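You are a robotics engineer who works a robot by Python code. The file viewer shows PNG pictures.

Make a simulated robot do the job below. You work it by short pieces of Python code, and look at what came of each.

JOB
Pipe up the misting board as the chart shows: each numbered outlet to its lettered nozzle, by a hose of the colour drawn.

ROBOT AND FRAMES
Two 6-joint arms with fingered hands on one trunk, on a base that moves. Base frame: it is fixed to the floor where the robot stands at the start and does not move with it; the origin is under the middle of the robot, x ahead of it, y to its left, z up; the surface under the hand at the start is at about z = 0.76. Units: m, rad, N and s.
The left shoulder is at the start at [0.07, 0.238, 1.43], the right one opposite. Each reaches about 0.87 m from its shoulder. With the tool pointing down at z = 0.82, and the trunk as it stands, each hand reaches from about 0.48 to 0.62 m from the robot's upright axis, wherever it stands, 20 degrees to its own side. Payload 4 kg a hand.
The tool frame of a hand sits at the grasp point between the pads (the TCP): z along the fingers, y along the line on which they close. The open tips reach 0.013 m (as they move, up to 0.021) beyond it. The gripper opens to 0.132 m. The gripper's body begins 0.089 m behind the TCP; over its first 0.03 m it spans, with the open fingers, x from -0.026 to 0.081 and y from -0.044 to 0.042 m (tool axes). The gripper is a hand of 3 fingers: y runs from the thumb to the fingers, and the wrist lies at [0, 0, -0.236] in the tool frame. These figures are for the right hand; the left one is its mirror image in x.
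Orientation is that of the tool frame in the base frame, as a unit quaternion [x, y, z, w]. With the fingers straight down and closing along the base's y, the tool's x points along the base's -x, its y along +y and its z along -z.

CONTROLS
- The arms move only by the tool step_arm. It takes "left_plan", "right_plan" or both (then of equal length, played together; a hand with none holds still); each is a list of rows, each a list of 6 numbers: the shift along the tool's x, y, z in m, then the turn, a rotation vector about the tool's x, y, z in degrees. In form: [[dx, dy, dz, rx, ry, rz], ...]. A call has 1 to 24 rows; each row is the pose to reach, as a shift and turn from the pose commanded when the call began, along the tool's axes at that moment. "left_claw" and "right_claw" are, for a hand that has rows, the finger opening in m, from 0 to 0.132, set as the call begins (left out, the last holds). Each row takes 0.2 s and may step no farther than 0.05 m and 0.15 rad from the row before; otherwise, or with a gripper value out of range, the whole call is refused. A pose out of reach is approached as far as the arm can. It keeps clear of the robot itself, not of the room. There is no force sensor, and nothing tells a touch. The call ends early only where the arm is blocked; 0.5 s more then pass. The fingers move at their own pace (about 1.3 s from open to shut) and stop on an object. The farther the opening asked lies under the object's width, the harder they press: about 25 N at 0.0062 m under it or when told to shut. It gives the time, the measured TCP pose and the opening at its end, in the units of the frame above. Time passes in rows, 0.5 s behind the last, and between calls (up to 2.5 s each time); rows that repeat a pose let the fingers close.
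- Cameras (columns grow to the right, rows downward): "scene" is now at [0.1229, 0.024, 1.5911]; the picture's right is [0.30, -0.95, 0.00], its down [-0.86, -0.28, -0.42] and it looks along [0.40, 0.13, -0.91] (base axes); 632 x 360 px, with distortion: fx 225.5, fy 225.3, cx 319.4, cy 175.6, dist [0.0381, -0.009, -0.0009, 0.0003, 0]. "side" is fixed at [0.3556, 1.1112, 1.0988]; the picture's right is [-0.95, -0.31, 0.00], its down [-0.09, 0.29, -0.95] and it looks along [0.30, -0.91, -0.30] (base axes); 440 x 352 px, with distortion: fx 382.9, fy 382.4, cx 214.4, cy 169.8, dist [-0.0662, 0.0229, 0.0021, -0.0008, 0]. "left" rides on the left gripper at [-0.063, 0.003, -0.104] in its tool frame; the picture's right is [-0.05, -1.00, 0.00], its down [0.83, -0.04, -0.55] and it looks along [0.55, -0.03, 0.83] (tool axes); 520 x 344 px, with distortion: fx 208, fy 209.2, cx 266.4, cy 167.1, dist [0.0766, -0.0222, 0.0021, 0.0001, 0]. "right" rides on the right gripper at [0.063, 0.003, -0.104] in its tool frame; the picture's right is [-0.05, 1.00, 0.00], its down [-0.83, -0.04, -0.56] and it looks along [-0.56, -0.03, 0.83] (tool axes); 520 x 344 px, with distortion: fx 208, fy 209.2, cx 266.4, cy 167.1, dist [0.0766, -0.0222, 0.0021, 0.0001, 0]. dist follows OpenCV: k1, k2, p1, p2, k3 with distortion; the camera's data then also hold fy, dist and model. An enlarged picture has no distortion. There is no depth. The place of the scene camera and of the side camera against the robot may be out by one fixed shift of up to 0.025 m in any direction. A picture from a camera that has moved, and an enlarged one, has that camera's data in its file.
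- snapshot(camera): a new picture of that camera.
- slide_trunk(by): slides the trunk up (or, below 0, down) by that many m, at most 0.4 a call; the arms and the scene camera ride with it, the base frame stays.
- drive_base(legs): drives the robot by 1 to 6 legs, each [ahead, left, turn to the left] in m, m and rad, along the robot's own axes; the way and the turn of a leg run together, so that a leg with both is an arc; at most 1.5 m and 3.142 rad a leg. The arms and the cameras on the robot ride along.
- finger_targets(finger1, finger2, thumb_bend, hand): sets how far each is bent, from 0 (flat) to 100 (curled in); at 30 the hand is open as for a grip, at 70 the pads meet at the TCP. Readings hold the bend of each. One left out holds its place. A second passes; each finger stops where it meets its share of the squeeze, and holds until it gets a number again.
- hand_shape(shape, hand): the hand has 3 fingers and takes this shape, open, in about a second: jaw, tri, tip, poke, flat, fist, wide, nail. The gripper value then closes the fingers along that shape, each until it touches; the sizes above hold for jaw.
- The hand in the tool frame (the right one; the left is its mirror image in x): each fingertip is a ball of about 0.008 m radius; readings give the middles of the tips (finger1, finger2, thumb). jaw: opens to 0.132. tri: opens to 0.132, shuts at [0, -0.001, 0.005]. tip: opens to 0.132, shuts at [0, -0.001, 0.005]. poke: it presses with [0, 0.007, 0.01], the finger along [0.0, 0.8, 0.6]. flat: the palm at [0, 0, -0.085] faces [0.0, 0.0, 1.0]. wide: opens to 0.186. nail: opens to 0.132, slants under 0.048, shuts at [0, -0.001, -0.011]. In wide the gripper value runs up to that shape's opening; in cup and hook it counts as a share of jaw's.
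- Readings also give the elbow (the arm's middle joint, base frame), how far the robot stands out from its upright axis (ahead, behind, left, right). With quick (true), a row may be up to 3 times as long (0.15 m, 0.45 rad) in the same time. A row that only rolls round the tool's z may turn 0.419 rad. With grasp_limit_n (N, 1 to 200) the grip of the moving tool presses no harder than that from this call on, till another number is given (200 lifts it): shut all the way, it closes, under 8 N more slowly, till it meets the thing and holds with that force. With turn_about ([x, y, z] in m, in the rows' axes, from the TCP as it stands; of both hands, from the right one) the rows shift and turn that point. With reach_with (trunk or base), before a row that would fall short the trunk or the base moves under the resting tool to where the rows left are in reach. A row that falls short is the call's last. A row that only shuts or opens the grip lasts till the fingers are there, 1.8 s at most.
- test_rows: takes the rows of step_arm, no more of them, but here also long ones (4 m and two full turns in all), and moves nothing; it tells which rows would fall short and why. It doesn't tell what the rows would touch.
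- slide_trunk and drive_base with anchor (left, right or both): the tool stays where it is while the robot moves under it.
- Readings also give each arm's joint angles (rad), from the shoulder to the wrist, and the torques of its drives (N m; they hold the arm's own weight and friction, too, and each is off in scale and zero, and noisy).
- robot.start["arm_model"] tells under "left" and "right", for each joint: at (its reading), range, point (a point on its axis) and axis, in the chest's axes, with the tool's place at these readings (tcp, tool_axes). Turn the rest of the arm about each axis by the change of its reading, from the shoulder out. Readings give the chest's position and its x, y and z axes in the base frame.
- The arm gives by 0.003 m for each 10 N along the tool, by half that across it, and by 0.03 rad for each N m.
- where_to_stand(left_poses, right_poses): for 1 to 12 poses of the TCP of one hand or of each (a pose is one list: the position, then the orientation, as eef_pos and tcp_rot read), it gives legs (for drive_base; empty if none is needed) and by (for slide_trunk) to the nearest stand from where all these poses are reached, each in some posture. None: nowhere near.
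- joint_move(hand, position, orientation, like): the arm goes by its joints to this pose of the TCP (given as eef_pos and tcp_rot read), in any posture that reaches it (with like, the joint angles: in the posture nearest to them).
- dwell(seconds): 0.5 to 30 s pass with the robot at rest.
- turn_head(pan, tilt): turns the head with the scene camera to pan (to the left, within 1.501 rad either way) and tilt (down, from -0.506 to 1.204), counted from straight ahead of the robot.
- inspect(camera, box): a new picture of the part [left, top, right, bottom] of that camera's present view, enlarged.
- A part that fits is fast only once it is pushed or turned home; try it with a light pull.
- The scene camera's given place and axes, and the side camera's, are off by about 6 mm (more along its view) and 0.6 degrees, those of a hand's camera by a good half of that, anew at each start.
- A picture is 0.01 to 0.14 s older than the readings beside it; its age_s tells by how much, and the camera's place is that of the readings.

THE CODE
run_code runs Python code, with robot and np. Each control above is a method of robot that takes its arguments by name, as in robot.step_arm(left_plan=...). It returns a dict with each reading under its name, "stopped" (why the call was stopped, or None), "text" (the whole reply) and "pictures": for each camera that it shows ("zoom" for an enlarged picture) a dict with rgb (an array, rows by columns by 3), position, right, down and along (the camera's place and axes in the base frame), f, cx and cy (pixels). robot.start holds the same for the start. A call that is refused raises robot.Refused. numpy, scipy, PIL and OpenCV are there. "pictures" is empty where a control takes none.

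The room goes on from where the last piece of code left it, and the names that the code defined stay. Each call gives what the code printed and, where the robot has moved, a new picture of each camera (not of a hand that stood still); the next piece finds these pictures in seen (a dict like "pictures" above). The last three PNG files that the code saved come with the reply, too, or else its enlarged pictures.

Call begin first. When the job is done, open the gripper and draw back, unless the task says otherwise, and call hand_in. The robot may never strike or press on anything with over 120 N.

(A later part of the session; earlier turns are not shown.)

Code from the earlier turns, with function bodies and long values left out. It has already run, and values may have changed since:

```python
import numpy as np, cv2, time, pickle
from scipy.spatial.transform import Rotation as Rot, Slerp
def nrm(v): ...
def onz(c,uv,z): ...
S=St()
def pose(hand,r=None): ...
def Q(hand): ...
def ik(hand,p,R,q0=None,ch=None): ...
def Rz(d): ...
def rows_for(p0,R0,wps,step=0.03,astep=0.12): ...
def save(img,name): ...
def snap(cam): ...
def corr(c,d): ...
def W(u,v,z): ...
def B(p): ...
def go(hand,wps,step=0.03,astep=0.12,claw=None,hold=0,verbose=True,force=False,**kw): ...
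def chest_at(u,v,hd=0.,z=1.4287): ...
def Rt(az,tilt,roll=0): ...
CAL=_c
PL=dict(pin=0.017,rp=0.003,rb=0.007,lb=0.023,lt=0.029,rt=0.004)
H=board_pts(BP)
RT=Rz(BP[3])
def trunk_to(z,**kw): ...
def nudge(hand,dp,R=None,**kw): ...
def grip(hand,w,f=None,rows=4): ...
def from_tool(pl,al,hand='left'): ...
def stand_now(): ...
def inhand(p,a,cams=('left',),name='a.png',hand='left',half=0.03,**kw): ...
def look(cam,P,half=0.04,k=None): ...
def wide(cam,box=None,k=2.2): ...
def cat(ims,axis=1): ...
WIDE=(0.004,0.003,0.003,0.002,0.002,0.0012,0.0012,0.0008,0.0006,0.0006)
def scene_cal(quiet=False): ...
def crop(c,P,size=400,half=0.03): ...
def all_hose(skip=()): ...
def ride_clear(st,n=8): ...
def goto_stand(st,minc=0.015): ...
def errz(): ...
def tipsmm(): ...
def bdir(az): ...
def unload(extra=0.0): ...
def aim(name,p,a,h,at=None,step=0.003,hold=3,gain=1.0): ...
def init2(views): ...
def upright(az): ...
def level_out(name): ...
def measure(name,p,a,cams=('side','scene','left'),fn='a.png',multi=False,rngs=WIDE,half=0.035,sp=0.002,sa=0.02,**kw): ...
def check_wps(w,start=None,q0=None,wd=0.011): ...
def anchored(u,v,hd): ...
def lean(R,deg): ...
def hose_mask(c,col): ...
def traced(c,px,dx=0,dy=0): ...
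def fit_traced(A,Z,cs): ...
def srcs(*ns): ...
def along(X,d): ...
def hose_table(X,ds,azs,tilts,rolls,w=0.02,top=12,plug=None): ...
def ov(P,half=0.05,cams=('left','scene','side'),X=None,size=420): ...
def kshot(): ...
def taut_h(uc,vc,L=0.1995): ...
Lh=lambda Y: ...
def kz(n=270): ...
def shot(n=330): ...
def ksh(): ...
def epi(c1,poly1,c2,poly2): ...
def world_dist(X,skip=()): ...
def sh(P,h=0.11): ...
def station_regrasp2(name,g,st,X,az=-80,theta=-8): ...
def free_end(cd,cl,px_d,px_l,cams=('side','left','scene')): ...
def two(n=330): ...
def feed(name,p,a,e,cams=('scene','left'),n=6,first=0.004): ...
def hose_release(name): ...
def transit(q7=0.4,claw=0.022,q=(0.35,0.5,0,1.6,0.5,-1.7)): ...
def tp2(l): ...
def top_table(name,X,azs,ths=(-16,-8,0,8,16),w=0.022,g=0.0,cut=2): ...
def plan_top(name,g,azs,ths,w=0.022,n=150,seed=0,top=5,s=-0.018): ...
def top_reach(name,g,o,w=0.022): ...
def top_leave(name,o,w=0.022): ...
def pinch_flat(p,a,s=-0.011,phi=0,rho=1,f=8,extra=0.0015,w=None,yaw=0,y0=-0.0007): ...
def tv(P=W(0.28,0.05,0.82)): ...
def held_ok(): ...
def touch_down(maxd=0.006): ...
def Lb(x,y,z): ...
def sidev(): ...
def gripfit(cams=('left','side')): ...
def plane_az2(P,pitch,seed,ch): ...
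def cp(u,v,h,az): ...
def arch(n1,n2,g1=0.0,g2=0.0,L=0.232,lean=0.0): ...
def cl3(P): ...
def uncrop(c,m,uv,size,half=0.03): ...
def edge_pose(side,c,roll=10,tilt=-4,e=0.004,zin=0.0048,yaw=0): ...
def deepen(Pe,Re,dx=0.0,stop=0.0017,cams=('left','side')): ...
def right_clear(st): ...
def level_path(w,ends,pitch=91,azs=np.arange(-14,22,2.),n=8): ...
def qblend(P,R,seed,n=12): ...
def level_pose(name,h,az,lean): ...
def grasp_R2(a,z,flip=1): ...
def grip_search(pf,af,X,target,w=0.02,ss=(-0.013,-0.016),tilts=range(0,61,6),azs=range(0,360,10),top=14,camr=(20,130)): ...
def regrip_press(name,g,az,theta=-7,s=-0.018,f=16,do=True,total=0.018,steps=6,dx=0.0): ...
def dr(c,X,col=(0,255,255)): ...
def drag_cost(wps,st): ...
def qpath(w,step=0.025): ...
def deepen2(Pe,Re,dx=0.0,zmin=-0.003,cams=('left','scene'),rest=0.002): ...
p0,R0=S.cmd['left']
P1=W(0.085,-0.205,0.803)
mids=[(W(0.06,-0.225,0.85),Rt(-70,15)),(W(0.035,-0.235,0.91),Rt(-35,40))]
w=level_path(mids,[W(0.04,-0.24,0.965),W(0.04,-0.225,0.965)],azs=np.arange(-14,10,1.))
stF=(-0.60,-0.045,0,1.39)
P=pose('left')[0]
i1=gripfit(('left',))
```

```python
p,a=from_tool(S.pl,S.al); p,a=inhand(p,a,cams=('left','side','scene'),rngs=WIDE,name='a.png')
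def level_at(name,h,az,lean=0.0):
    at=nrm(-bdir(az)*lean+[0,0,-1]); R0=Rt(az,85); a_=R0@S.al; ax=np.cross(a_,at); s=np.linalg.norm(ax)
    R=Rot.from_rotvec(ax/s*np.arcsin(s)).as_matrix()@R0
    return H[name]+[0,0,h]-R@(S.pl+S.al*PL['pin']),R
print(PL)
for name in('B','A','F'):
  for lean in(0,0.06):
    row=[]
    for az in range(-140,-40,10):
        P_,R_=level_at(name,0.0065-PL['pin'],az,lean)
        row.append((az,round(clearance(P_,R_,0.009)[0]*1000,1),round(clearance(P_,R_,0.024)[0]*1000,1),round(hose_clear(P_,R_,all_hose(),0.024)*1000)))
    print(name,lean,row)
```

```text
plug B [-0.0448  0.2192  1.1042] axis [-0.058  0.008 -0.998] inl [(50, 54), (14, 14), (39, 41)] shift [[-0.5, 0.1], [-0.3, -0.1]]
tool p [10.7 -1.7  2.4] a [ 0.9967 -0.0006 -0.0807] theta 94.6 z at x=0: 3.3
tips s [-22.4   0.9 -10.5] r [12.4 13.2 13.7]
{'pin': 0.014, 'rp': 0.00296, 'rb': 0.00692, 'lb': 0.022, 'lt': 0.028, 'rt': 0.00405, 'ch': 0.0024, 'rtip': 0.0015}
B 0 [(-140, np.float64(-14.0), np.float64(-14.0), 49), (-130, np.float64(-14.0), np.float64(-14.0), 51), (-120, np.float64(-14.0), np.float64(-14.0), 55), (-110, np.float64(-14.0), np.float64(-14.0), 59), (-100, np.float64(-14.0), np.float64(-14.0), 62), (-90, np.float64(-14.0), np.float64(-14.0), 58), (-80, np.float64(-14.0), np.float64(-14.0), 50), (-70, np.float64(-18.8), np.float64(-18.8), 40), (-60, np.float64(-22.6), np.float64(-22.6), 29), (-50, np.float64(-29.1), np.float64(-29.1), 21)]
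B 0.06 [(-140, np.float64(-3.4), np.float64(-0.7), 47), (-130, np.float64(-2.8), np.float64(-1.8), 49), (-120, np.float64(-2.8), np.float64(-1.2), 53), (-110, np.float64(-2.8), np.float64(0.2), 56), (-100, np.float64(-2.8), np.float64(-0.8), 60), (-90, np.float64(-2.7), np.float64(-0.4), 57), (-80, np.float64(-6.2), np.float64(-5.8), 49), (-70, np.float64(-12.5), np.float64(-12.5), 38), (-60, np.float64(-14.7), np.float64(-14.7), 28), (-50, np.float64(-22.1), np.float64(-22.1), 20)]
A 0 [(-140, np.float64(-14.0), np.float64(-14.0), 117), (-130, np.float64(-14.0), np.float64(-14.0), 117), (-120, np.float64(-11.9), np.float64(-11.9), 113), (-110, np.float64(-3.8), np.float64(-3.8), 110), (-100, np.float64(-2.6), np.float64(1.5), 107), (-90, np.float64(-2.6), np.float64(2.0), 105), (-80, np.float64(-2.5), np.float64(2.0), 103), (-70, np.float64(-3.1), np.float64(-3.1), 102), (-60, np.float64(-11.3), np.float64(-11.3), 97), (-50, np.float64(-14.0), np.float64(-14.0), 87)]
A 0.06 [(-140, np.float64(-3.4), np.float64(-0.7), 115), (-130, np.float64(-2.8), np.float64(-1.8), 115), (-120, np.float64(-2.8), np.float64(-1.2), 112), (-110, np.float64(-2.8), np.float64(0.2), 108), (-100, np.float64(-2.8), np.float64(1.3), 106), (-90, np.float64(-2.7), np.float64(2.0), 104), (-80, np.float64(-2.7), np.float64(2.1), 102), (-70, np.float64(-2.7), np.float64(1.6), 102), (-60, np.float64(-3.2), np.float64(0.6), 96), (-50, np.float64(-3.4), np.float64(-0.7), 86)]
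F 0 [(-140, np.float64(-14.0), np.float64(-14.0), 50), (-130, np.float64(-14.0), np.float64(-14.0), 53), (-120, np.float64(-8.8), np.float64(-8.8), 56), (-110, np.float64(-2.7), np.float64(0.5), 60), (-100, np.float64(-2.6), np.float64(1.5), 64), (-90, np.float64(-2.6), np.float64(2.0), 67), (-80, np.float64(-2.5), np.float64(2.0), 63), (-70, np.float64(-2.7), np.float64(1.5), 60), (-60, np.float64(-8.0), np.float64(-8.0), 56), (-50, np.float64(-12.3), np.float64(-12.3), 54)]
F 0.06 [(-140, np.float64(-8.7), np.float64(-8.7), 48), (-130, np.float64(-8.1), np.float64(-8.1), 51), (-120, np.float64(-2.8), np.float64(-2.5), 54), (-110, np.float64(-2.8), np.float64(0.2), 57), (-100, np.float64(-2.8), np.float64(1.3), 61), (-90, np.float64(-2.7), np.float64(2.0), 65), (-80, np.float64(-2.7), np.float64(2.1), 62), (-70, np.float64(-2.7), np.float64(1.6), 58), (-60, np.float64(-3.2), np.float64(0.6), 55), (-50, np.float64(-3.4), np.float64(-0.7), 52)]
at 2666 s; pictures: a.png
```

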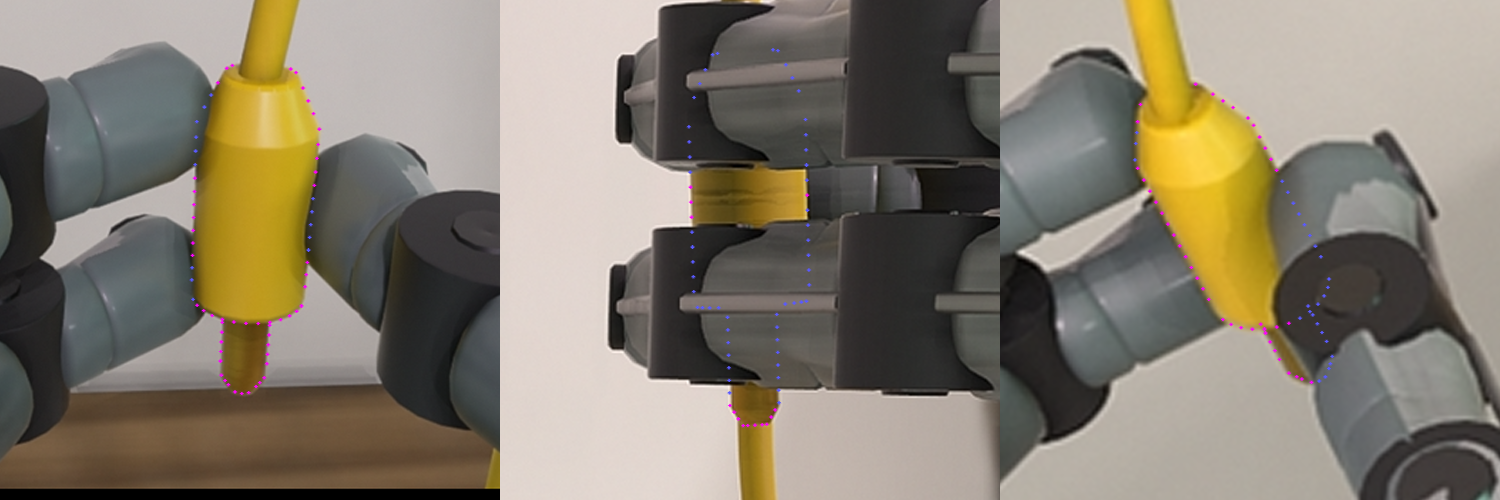

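```python
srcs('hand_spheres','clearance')
for az,lean in[(-90,0),(-90,0.06),(-100,0.06),(-100,0.1),(-110,0.06)]:
    P_,R_=level_at('B',0.0075-PL['pin'],az,lean); sp=hand_spheres(0.009); Xs=B(P_+sp[:,:3]@R_.T); d=world_dist(Xs)-sp[:,3]; i=np.argsort(d)[:6]
    print(az,lean,[(int(k),np.round(sp[k]*1000).tolist(),round(d[k]*1000,1)) for k in i])
```

```text
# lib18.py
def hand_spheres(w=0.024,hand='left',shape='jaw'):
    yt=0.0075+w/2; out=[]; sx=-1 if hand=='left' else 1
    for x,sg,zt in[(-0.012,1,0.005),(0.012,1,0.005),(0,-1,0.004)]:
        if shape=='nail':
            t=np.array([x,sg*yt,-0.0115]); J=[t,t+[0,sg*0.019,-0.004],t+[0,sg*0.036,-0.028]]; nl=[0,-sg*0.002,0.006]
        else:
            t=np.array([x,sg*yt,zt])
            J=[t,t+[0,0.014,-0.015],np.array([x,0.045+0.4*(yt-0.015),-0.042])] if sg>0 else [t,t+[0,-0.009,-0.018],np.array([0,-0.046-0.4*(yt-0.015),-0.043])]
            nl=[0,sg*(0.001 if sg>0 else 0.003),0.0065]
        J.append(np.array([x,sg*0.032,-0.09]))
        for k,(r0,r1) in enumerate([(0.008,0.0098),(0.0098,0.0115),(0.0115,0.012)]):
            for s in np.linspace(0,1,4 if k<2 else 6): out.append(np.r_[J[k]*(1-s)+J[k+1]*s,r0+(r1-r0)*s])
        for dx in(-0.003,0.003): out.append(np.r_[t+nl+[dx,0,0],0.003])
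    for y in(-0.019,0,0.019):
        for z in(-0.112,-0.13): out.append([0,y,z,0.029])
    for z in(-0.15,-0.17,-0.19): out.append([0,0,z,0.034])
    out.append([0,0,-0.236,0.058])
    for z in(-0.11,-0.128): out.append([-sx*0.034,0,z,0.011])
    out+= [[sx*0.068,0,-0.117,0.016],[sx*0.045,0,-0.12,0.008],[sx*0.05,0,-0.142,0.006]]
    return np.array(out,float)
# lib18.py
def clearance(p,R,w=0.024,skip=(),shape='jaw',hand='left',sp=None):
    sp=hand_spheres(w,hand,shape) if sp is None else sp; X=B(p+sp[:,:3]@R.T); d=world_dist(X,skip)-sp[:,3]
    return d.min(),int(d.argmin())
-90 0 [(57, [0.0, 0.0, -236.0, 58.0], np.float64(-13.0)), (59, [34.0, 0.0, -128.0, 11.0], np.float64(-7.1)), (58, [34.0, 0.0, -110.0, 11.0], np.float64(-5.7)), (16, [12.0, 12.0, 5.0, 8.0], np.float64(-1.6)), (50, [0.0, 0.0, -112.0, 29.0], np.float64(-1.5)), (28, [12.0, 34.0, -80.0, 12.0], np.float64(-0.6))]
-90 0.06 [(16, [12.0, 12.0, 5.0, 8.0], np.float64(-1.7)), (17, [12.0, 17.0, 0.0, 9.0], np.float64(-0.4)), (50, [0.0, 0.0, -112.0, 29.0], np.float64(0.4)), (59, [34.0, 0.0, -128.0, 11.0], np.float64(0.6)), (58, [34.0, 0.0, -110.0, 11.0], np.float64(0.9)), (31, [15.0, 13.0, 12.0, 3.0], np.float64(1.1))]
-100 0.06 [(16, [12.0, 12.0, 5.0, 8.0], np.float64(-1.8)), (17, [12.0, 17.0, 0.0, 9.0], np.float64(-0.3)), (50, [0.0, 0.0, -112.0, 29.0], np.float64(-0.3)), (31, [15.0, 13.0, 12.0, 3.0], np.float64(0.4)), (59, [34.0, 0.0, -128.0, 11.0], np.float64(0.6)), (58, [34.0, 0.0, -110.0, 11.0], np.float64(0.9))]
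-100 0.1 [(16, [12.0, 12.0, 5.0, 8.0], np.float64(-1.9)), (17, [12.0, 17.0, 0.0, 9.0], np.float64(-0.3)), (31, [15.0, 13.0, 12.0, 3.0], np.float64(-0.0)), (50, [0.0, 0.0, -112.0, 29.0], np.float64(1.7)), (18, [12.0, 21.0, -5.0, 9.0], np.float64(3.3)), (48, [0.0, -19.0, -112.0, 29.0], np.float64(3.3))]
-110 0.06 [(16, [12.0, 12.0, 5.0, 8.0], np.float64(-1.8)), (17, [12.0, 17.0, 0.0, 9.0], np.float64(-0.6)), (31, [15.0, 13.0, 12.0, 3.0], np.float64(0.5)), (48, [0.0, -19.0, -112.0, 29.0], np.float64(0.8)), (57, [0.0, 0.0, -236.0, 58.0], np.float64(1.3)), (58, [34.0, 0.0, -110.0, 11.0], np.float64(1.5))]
at 2666 s; pictures: none, as the robot has not moved
```

```python
cs_=wide('side',[200,0,330,110],k=4); cc_=wide('scene',[170,50,270,140],k=5)
save(cs_['rgb'],'a.png'); save(cc_['rgb'],'b.png')
for az in(-20,-30,-40):
    P_,R_=level_at('F',0.0075-PL['pin'],az,0.03); sp=hand_spheres(0.009); Xs=B(P_+sp[:,:3]@R_.T); d=world_dist(Xs)-sp[:,3]; i=np.argsort(d)[:5]
    print(az,[(int(k),round(d[k]*1000,1)) for k in i],round(hose_clear(P_,R_,all_hose(),0.024)*1000))
    for st_ in[stand_now(),(-0.62,0.0,-10,1.39),(-0.62,0.08,-20,1.39),(-0.62,0.12,-25,1.39)]:
        ch=chest_at(*st_)
        print('   ',np.round(st_,2),[(np.round(ik('left',P_,R_,s_,ch)[0],2),round(ik('left',P_,R_,s_,ch)[1],3)) for s_ in([0,0.3,0,1.3,0.6,-0.4,1.0],[0,0.3,0,1.3,-0.6,0.4,2.2])])
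```

```text
-20 [(16, np.float64(-1.7)), (17, np.float64(-0.6)), (31, np.float64(0.7)), (18, np.float64(3.4)), (30, np.float64(6.6))] 49
    [-0.6  -0.05 -0.2   1.39] [(array([-0.01,  0.13,  0.  ,  0.71, -0.4 ,  1.01,  1.95]), 0.0), (array([-0.01,  0.13,  0.  ,  0.71, -0.4 ,  1.01,  1.95]), 0.0)]
    [ -0.62   0.   -10.     1.39] [(array([-0.1 ,  0.13,  0.  ,  0.79, -0.19,  0.96,  1.82]), 0.0), (array([-0.1 ,  0.13,  0.  ,  0.79, -0.19,  0.96,  1.82]), 0.0)]
    [ -0.62   0.08 -20.     1.39] [(array([-0.2 ,  0.06,  0.  ,  0.9 ,  0.02,  0.92,  1.62]), 0.0), (array([-0.2 ,  0.06,  0.  ,  0.9 ,  0.02,  0.92,  1.62]), 0.0)]
    [ -0.62   0.12 -25.     1.39] [(array([-0.22,  0.03,  0.  ,  0.93,  0.12,  0.92,  1.52]), 0.0), (array([-0.22,  0.03,  0.  ,  0.93,  0.12,  0.92,  1.52]), 0.0)]
-30 [(16, np.float64(-1.7)), (17, np.float64(-1.2)), (31, np.float64(1.4)), (18, np.float64(3.0)), (30, np.float64(6.9))] 50
    [-0.6  -0.05 -0.2   1.39] [(array([ 0.1 ,  0.19,  0.  ,  0.53,  2.57, -1.17, -1.08]), 0.0), (array([ 0.1 ,  0.19,  0.  ,  0.54, -0.57,  1.17,  2.06]), 0.0)]
    [ -0.62   0.   -10.     1.39] [(array([-0.03,  0.19,  0.  ,  0.69, -0.37,  1.07,  1.98]), 0.0), (array([-0.03,  0.19,  0.  ,  0.69, -0.37,  1.07,  1.98]), 0.0)]
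    [ -0.62   0.08 -20.     1.39] [(array([-0.17,  0.14,  0.  ,  0.86, -0.17,  0.97,  1.81]), 0.0), (array([-0.17,  0.14,  0.  ,  0.86, -0.17,  0.97,  1.81]), 0.0)]
    [ -0.62   0.12 -25.     1.39] [(array([-0.21,  0.11,  0.  ,  0.9 , -0.07,  0.94,  1.72]), 0.0), (array([-0.21,  0.11,  0.  ,  0.9 , -0.07,  0.94,  1.72]), 0.0)]
-40 [(17, np.float64(-1.9)), (16, np.float64(-1.7)), (18, np.float64(2.1)), (31, np.float64(2.3)), (30, np.float64(7.3))] 51
    [-0.6  -0.05 -0.2   1.39] [(array([ 0.31,  0.23,  0.  ,  0.19,  2.4 , -1.38, -1.07]), 0.004), (array([ 0.31,  0.23,  0.  ,  0.19, -0.74,  1.38,  2.07]), 0.004)]
    [ -0.62   0.   -10.     1.39] [(array([ 0.1 ,  0.24,  0.  ,  0.47,  2.59, -1.25, -1.07]), 0.0), (array([ 0.1 ,  0.24,  0.  ,  0.47, -0.55,  1.25,  2.07]), 0.0)]
    [ -0.62   0.08 -20.     1.39] [(array([-0.11,  0.21,  0.  ,  0.76, -0.35,  1.07,  1.98]), 0.0), (array([-0.11,  0.21,  0.  ,  0.76, -0.35,  1.07,  1.98]), 0.0)]
    [ -0.62   0.12 -25.     1.39] [(array([-0.17,  0.18,  0.  ,  0.83, -0.26,  1.02,  1.9 ]), 0.0), (array([-0.17,  0.18,  0.  ,  0.83, -0.26,  1.02,  1.9 ]), 0.0)]
at 2666 s; pictures: a.png, b.png
```

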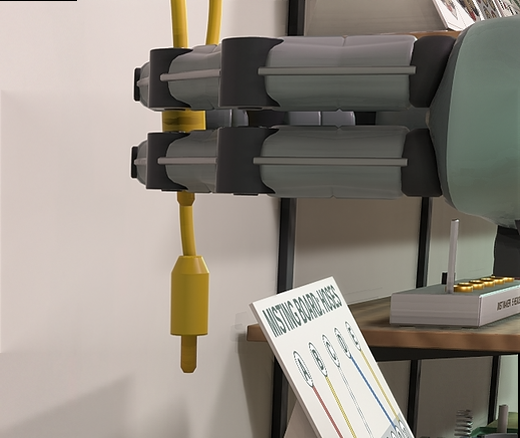

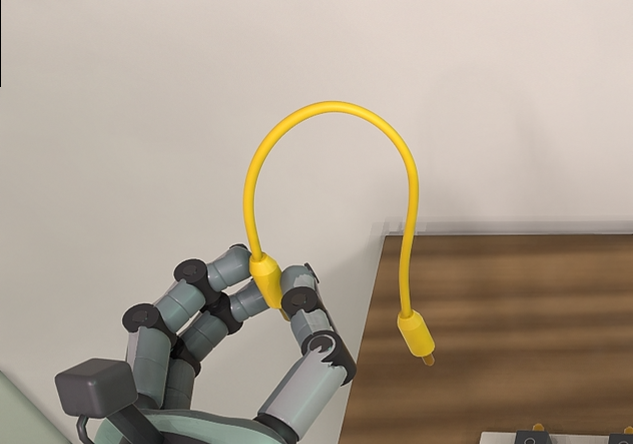

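```python
pf,af=init2([(cs_,(188,373),(187,256)),(cc_,(431,364),(406,313))]); ph,ah=from_tool(S.pl,S.al)
print('free - held',np.round((pf-ph)@RT*1000),af@RT, 'tool az',np.degrees(np.arctan2(*(pose('left')[1][:,2]@RT)[1::-1])))
for u_,v_ in[((335,105),None)]: pass
```

```text
free - held [ 19. -54. -59.] [-0.0195 -0.0354 -0.9992] tool az -5.643586515261374
at 2666 s; pictures: none, as the robot has not moved
```

```python
c0=corr(snap('scene'),CAL['scene'])
for px in[(172,262),(160,290),(205,195)]: print(B(onz(c0,px,0.0)))
st_=(-0.62,0.04,-16,1.39); ch=chest_at(*st_)
for h in(0.09,0.0,-0.007):
    P_,R_=level_at('F',h,-42,0.03); print(np.round(ik('left',P_,R_,[0,0.3,0,1.3,-0.6,0.4,2.2],ch)[0],2),B(P_))
print(ride_clear(st_),S.r['stands out'])
```

```text
[-0.2832  0.8877  0.    ]
[-0.4405  0.9104  0.    ]
[0.176  0.7881 0.    ]
[-0.34  0.35  0.    1.35 -0.42  0.79  2.24] [-0.0958  0.1791  0.9207]
[-0.06  0.25  0.    0.71 -0.45  1.13  2.07] [-0.0958  0.1791  0.8307]
[-0.02  0.25  0.    0.62 -0.46  1.18  2.05] [-0.0958  0.1791  0.8237]
[np.float64(0.1588813479129958), np.float64(0.12762579841067134)] [0.572, 0.268, 0.394, 0.405]
at 2666 s; pictures: none, as the robot has not moved
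```

```python
goto_stand(st_); print(B(pose('left')[0]))
P_,R_=level_at('F',0.20,-42,0.03); dW=lambda u,v,z: RT@np.array([u,v,z])
w=qblend(P_+dW(-0.02,0.05,0),R_,[-0.4,0.35,0,1.7,-0.4,0.5,2.2]); P2_,_=level_at('F',0.085,-42,0.03); w+=[(P2_+dW(-0.02,0.035,0),R_)]
r=check_wps(w)
fl=pose('left')[1].T@(pf-ph)
def free_clear(w,fl):
    hp=all_hose(); o=1
    for p_,R in rows_for(*S.cmd['left'],w,0.02,0.1):
        q=p_+R@(S.pl+fl); o=min(o,min(np.linalg.norm(hp-(q+[0,0,dz]),axis=1).min() for dz in(-0.014,0,0.03,0.06,0.1)))
    return o
Rm0=Rz(-16+0.2)@np.eye(3); fl=(pose('left')[1]).T@(Rz(stand_now()[2]+0.2)@(pf-ph)); print(np.round(fl*1000),free_clear(w,fl))
```

```text
base B [-0.6213  0.0448] hd -16.13
[-0.0155  0.1531  1.1153]
q [-0.31  0.29  0.    2.06  0.02 -0.15  1.83] -> [-0.63  0.72  0.    1.81  0.09  0.57  2.05] 0.0
clear 94.5 hoses 96.0 qc 1.1 [-0.39  0.41  0.    1.33 -0.34  0.84  2.21]
[ 60. -52.  23.] 0.055455968626618626
at 2669 s; pictures: scene, right, left, side
```

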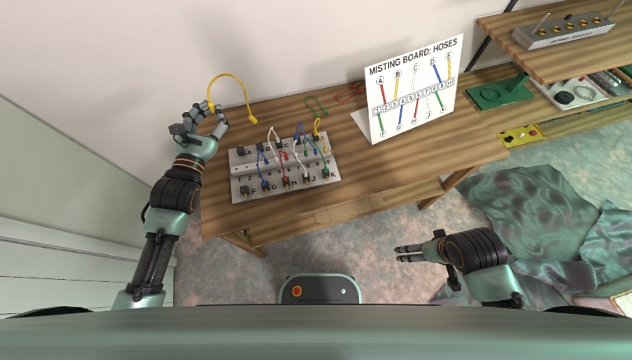

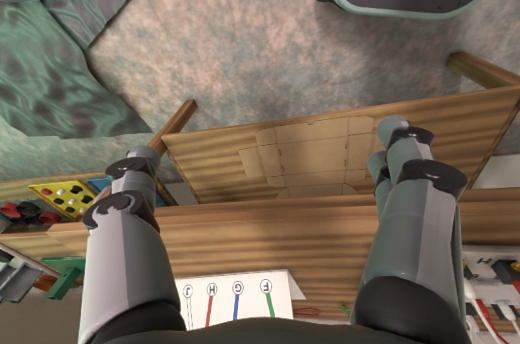

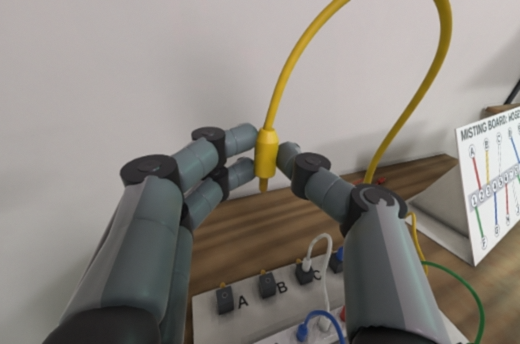

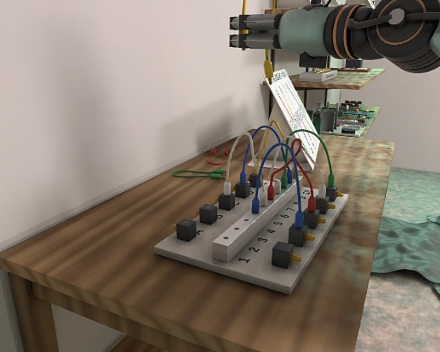

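```python
go('left',w,step=0.018,astep=0.06,hold=6,verbose=True)
P=pose('left')[0]+dW(0,-0.03,-0.01)
cs_=look('side',P,0.11); cc_=look('scene',P,0.11); i1=gripfit(('left',))
save(cat([cs_['rgb'],cc_['rgb'][:352]]),'a.png')
```

```text
left B [-0.114   0.2146  0.9154] err mm [ 1.8  0.5 -0.3] deg [0.28 0.1  0.06] w 0.008 q [-0.39  0.41  0.    1.34 -0.34  0.84  2.21]
t 2676.4 w 0.008 mid [ 0.3 -0.9  3.7] a [ 0.993  0.03  -0.11 ] [(52, 54)]
at 2676 s; pictures: scene, left, side, a.png
```

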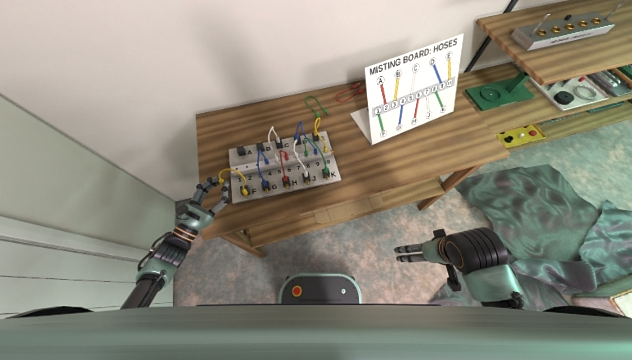

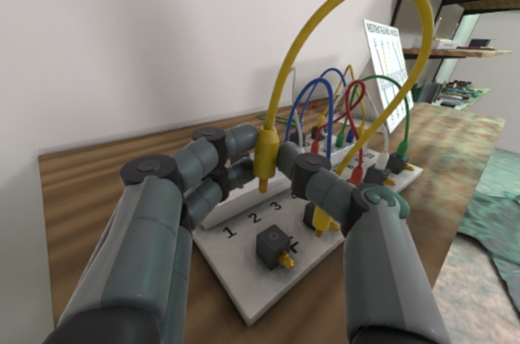

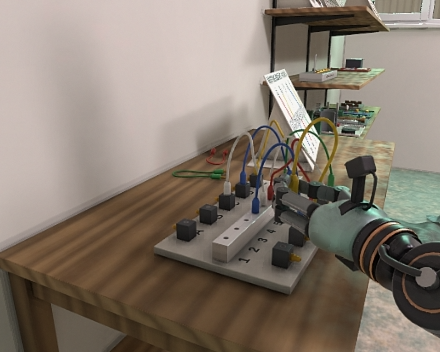

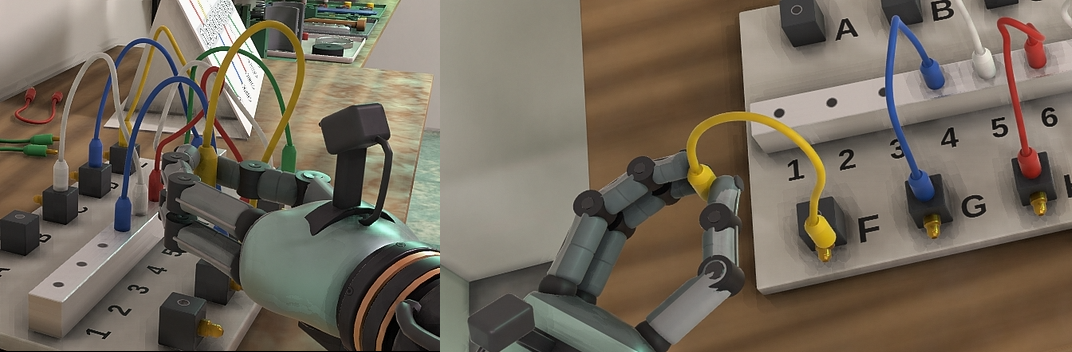

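```python
scene_cal(quiet=True)
p,a=from_tool(S.pl,S.al); p,a=inhand(p,a,cams=('left','scene','side'),rngs=WIDE,name=None)
P1_,R_=level_at('F',0.04,-42,0.03); P2_,_=level_at('F',0.009,-42,0.03)
w=[(P1_+dW(-0.008,0.012,0),R_),(P2_,R_)]; r=check_wps(w)
go('left',w,step=0.008,hold=3,verbose=False)
p,a=from_tool(S.pl,S.al); p,a,e=measure('F',p,a,cams=('left','scene','side'))
```

```text
plug B [-0.1128  0.2128  0.9049] axis [-0.013  0.056 -0.998] inl [(47, 54), (30, 34), (19, 19)] shift [[-0.5, -0.5], [-0.8, 0.1]]
tool p [10.6 -0.6  1.6] a [ 0.9953  0.0286 -0.0928] theta 95.3 z at x=0: 2.6
tips s [-22.9   1.  -11. ] r [14.  12.7 12.1]
clear 12.4 hoses 53.2 qc 0.0 [-0.08  0.25  0.    0.79 -0.46  1.09  2.12]
tip-hole mm [ 1.03 -0.73  9.11] axis [-0.019  0.027] vs hand [ 0.1  1.7 -0.2] [(36, 56), (34, 35), (29, 31)] [1, 3, 0]
at 2680 s; pictures: scene, left, side, a.png
```

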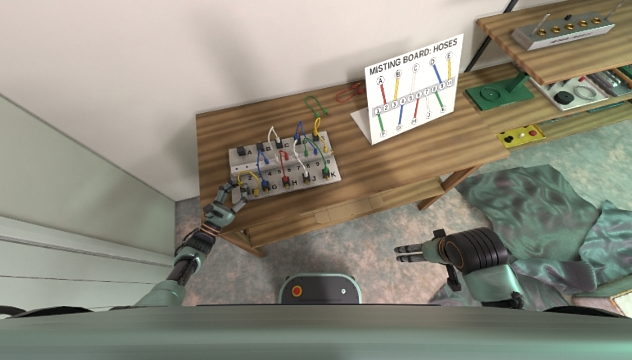

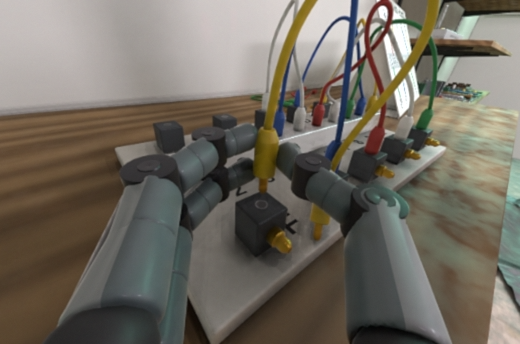

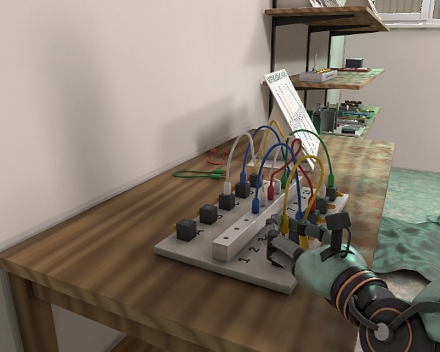

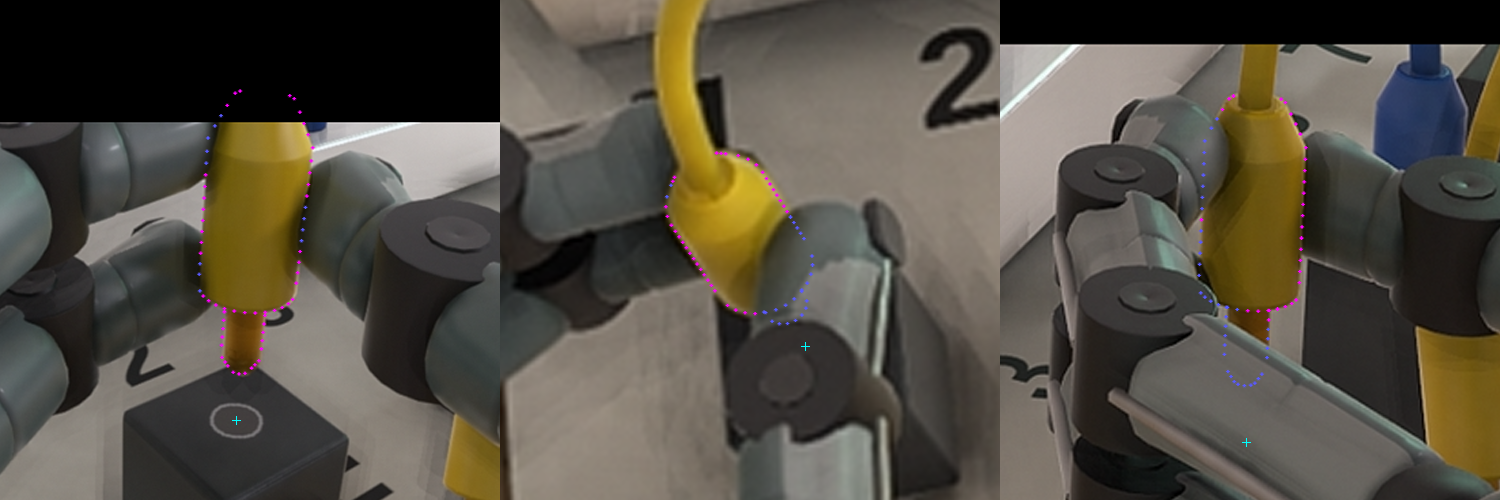

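```python
for i in range(2):
    p,a=aim('F',p,a,0.002,gain=0.9); p,a,e=measure('F',p,a,cams=('left','scene','side'))
    if np.linalg.norm(e[:2])<0.0007: break
```

```text
tip-hole mm [0.05 0.98 1.26] axis [-0.03   0.027] vs hand [-0.9 -0.2 -0. ] [(38, 57), (32, 34), (28, 40)] [1, 3, 0]
tip-hole mm [1.81 0.83 0.6 ] axis [-0.025  0.038] vs hand [ 1.2 -1.  -1. ] [(41, 53), (31, 32), (4, 30)] [0, 3, 0]
at 2682 s; pictures: scene, left, side, a.png
```

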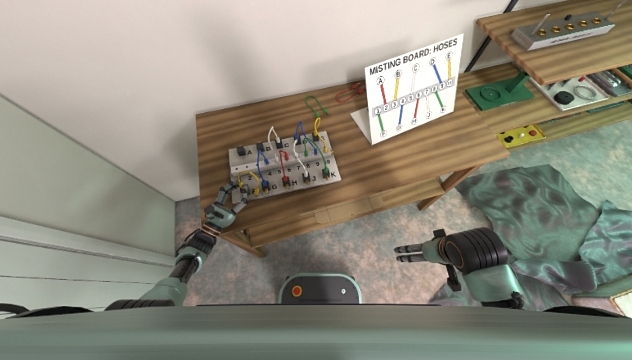

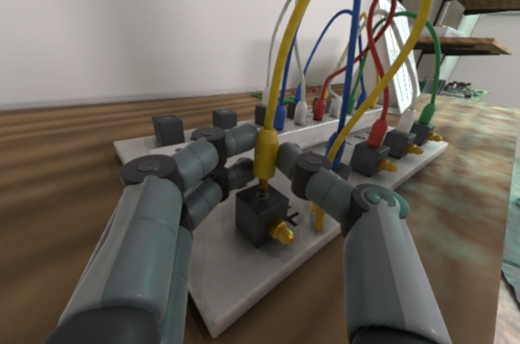

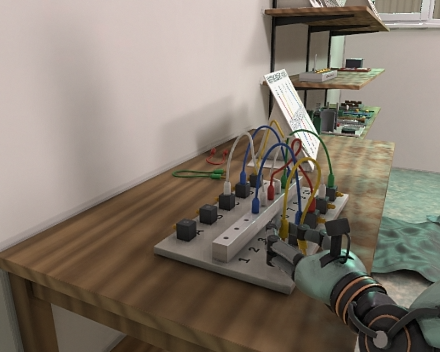

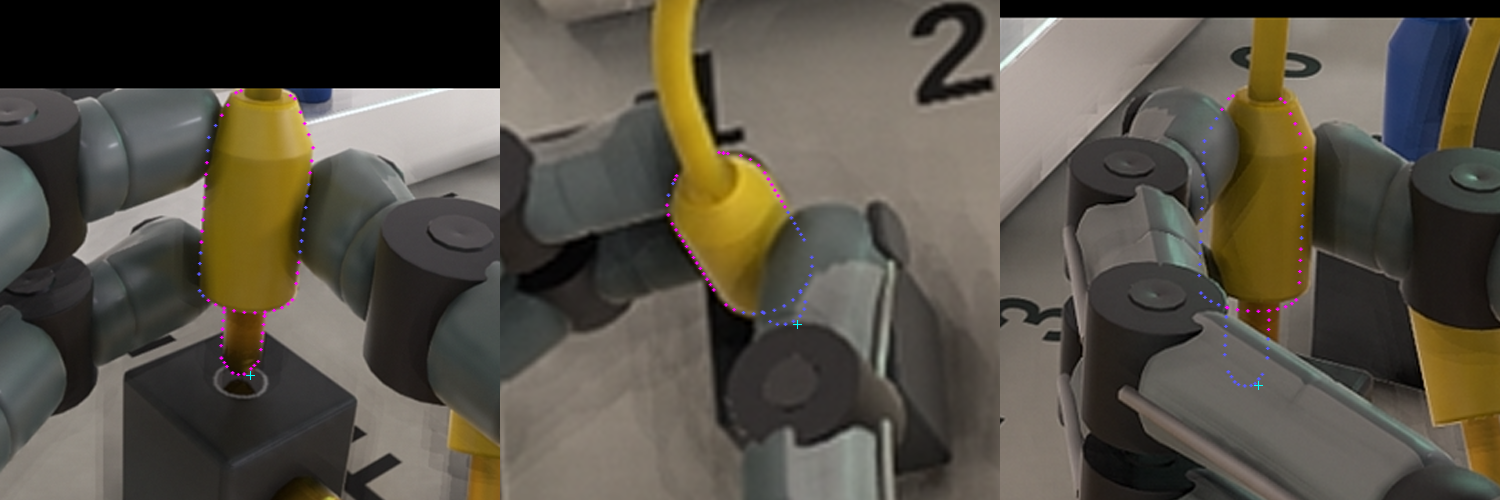

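```python
def push_in(name,total,n,maxlag=0.0035):
    z0=pose('left')[0][2]; l0=errz(); ims=[]
    for k in range(n):
        nudge('left',[0,0,-total/n],step=0.0015,hold=2,verbose=False)
        print('down %.1f lag %.1f'%((z0-pose('left')[0][2])*1000,(errz()-l0)*1000),tipsmm())
        P=H[name]+[0,0,0.008]; ims.append(crop(look('left',P,0.025),P,260,0.022))
        if errz()-l0>maxlag: break
    return ims
ims=push_in('F',0.009,6); save(cat(ims),'a.png')
```

```text
down 0.0 lag 1.5 [[-12.6, 12.7, 4.7], [11.6, 11.6, 5.3], [0.1, -12.9, 4.5]]
down 2.1 lag 0.9 [[-12.6, 12.7, 4.7], [11.6, 11.6, 5.3], [0.1, -12.9, 4.5]]
down 2.4 lag 2.1 [[-12.6, 12.7, 4.7], [11.6, 11.6, 5.3], [0.1, -12.9, 4.5]]
down 4.1 lag 1.9 [[-12.6, 12.7, 4.7], [12.4, 11.3, 6.3], [0.1, -12.9, 4.5]]
down 6.7 lag 0.8 [[-12.6, 12.7, 4.7], [12.4, 11.3, 6.3], [0.1, -12.9, 4.5]]
down 6.8 lag 2.2 [[-11.7, 10.9, 3.9], [12.4, 11.3, 6.3], [0.1, -12.9, 4.5]]
at 2686 s; pictures: scene, left, side, a.png
```

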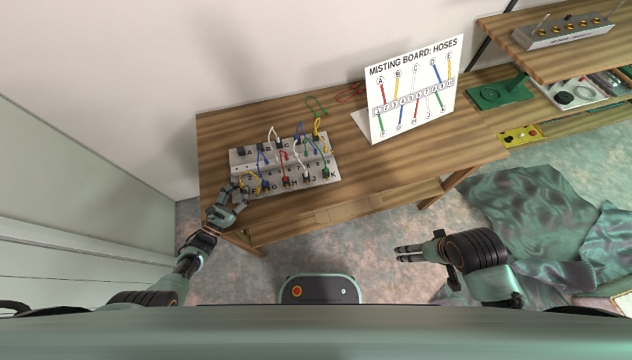

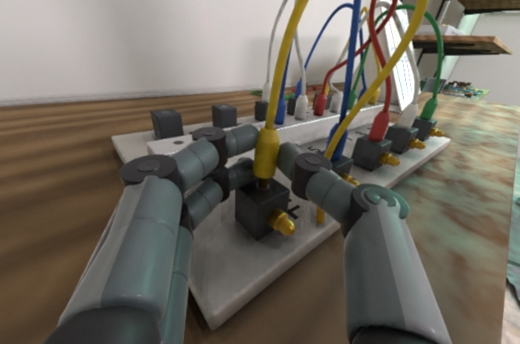

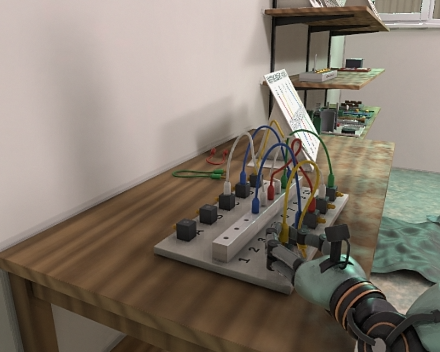

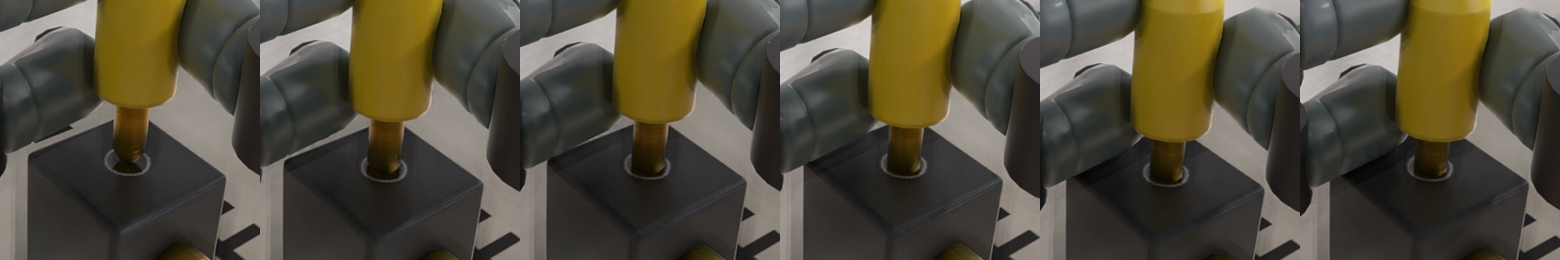

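```python
ims=push_in('F',0.003,2,maxlag=0.002); p,a=from_tool(S.pl,S.al); p,a,e=measure('F',p,a,cams=('left','scene','side'),fn='b.png'); save(cat(ims),'a.png'); print(errz())
```

```text
down 0.0 lag 1.5 [[-11.7, 10.9, 3.9], [12.1, 11.2, 5.1], [0.1, -12.9, 4.5]]
down 0.4 lag 2.6 [[-11.7, 10.9, 3.9], [12.1, 11.2, 5.1], [0.1, -12.9, 4.5]]
tip-hole mm [ 0.8  -0.03 -5.22] axis [-0.019  0.038] vs hand [-0.5  0.1  0.4] [(35, 52), (29, 31), (33, 36)] [0, 3, 0]
0.0037522871707388328
at 2688 s; pictures: scene, left, side, b.png, a.png
```

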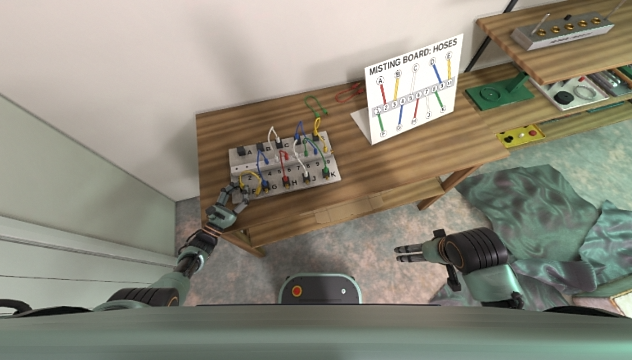

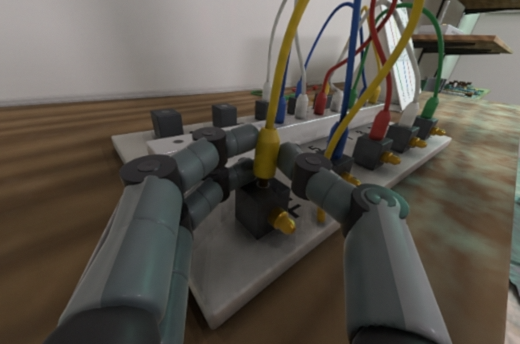

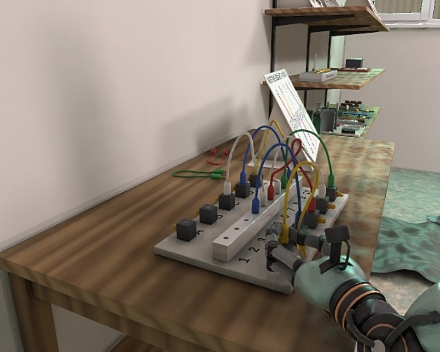

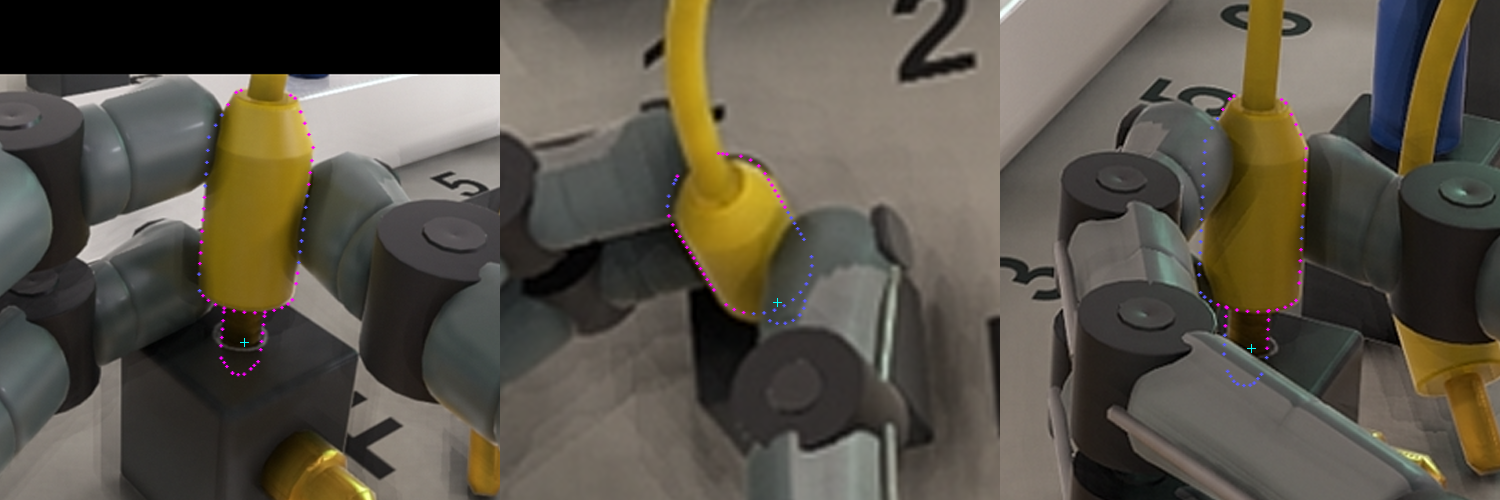

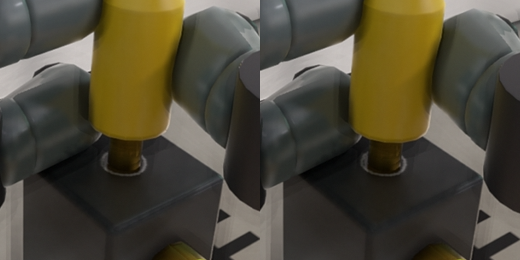

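```python
unload(-0.001); grip('left',0.0155,rows=5); P=H['F']+[0,0,0.012]
save(cat([crop(look(k,P,0.03),P,400,0.028) for k in('left','side')]),'a.png')
```

```text
grip 0.0136 [66.0, 66.0, 66.0] [[-12.0, 13.7, 5.3], [11.4, 15.0, 4.6], [0.1, -17.4, 4.4]]
at 2691 s; pictures: scene, left, side, a.png
```

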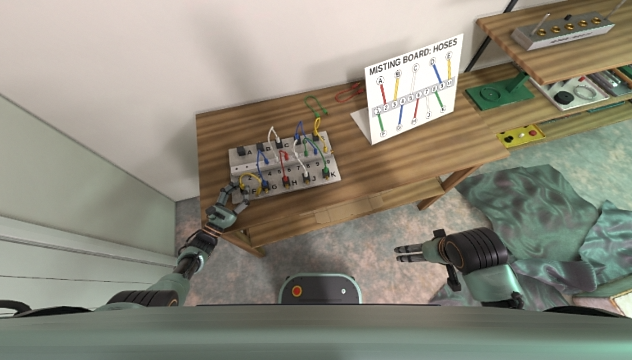

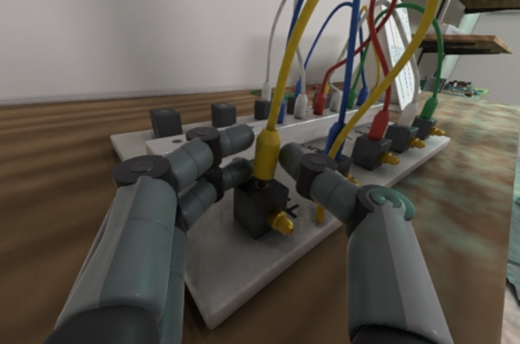

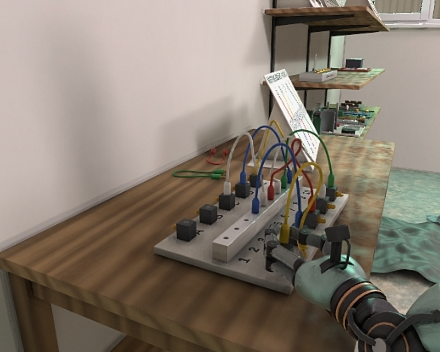

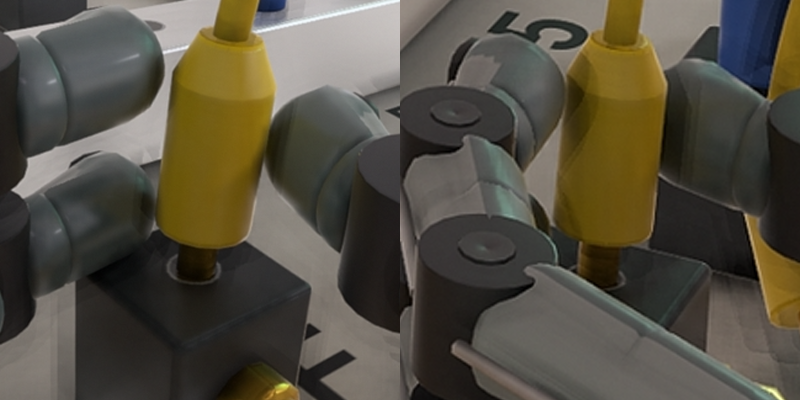

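```python
nudge('left',[0,0,0.003],step=0.0015,hold=2,verbose=False); grip('left',0,f=8,rows=6)
ims=push_in('F',0.0045,3,maxlag=0.0028)
unload(); grip('left',0.022,rows=5); P=H['F']+[0,0,0.012]
save(cat([cat(ims),cat([crop(look(k,P,0.03),P,390,0.028) for k in('left','side')])],0) if len(ims)==3 else cat([crop(look(k,P,0.03),P,390,0.028) for k in('left','side')]),'a.png')
```

```text
grip 0.0096 [68.0, 67.0, 67.0] [[-12.3, 11.8, 4.9], [12.0, 11.4, 5.3], [0.3, -12.4, 4.3]]
down -0.1 lag 1.6 [[-12.3, 11.8, 4.9], [12.0, 11.4, 5.3], [0.3, -12.4, 4.3]]
down 3.1 lag -0.1 [[-12.3, 11.8, 4.9], [12.0, 11.4, 5.3], [0.3, -12.4, 4.3]]
down 2.0 lag 2.5 [[-12.3, 11.8, 4.9], [12.0, 11.4, 5.3], [0.3, -12.4, 4.3]]
grip 0.0235 [63.0, 63.0, 63.0] [[-11.9, 19.4, 4.9], [11.7, 20.1, 5.2], [0.3, -20.6, 3.7]]
at 2699 s; pictures: scene, left, side, a.png
```

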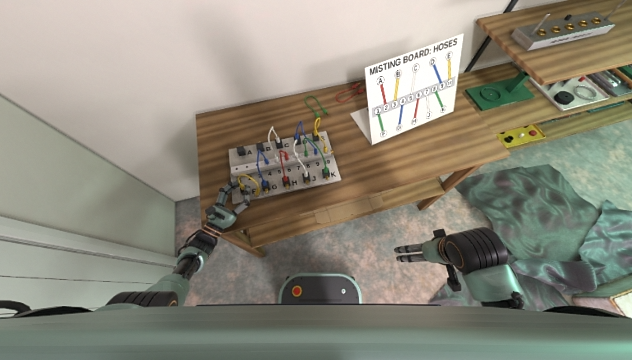

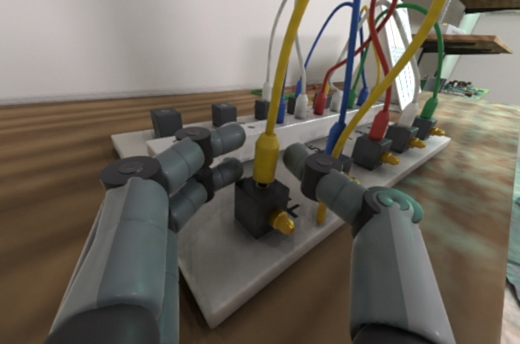

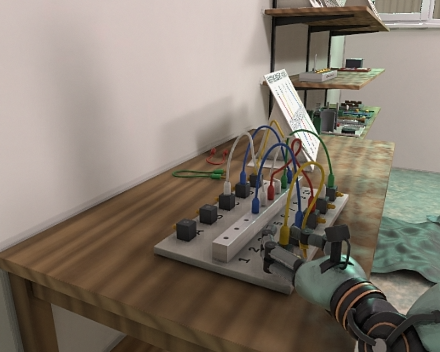

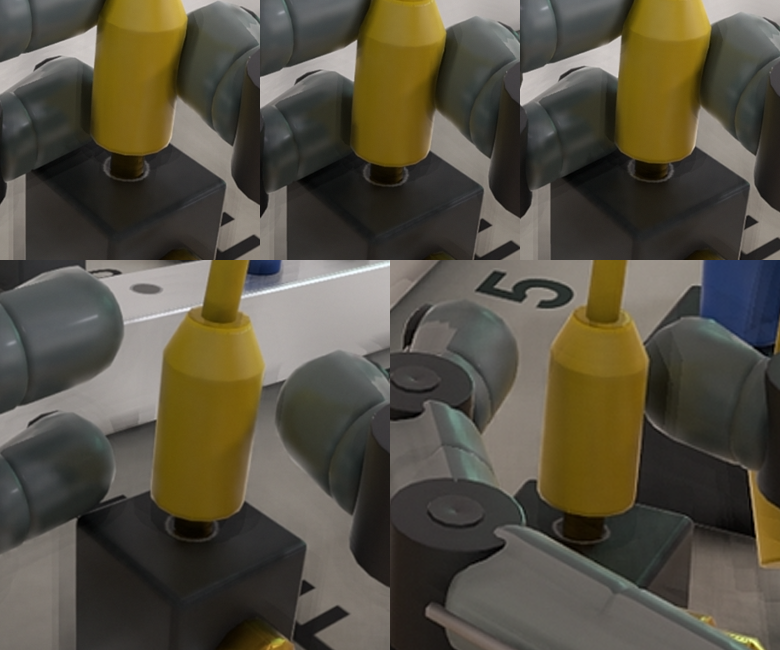

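```python
cs3=level_out('F'); P=H['F']+dW(-0.01,-0.03,0.04)
cs_=look('side',P,0.09); cc_=look('scene',P,0.09); cl_=cs3[2]
save(cat([cs_['rgb'],cc_['rgb'][:352]]),'a.png'); save(cl_['rgb'],'b.png'); print(cs_['rgb'].shape)
```

```text
lag 0.0022361907518078507
(351, 440, 3)
at 2702 s; pictures: scene, left, side, a.png, b.png
```

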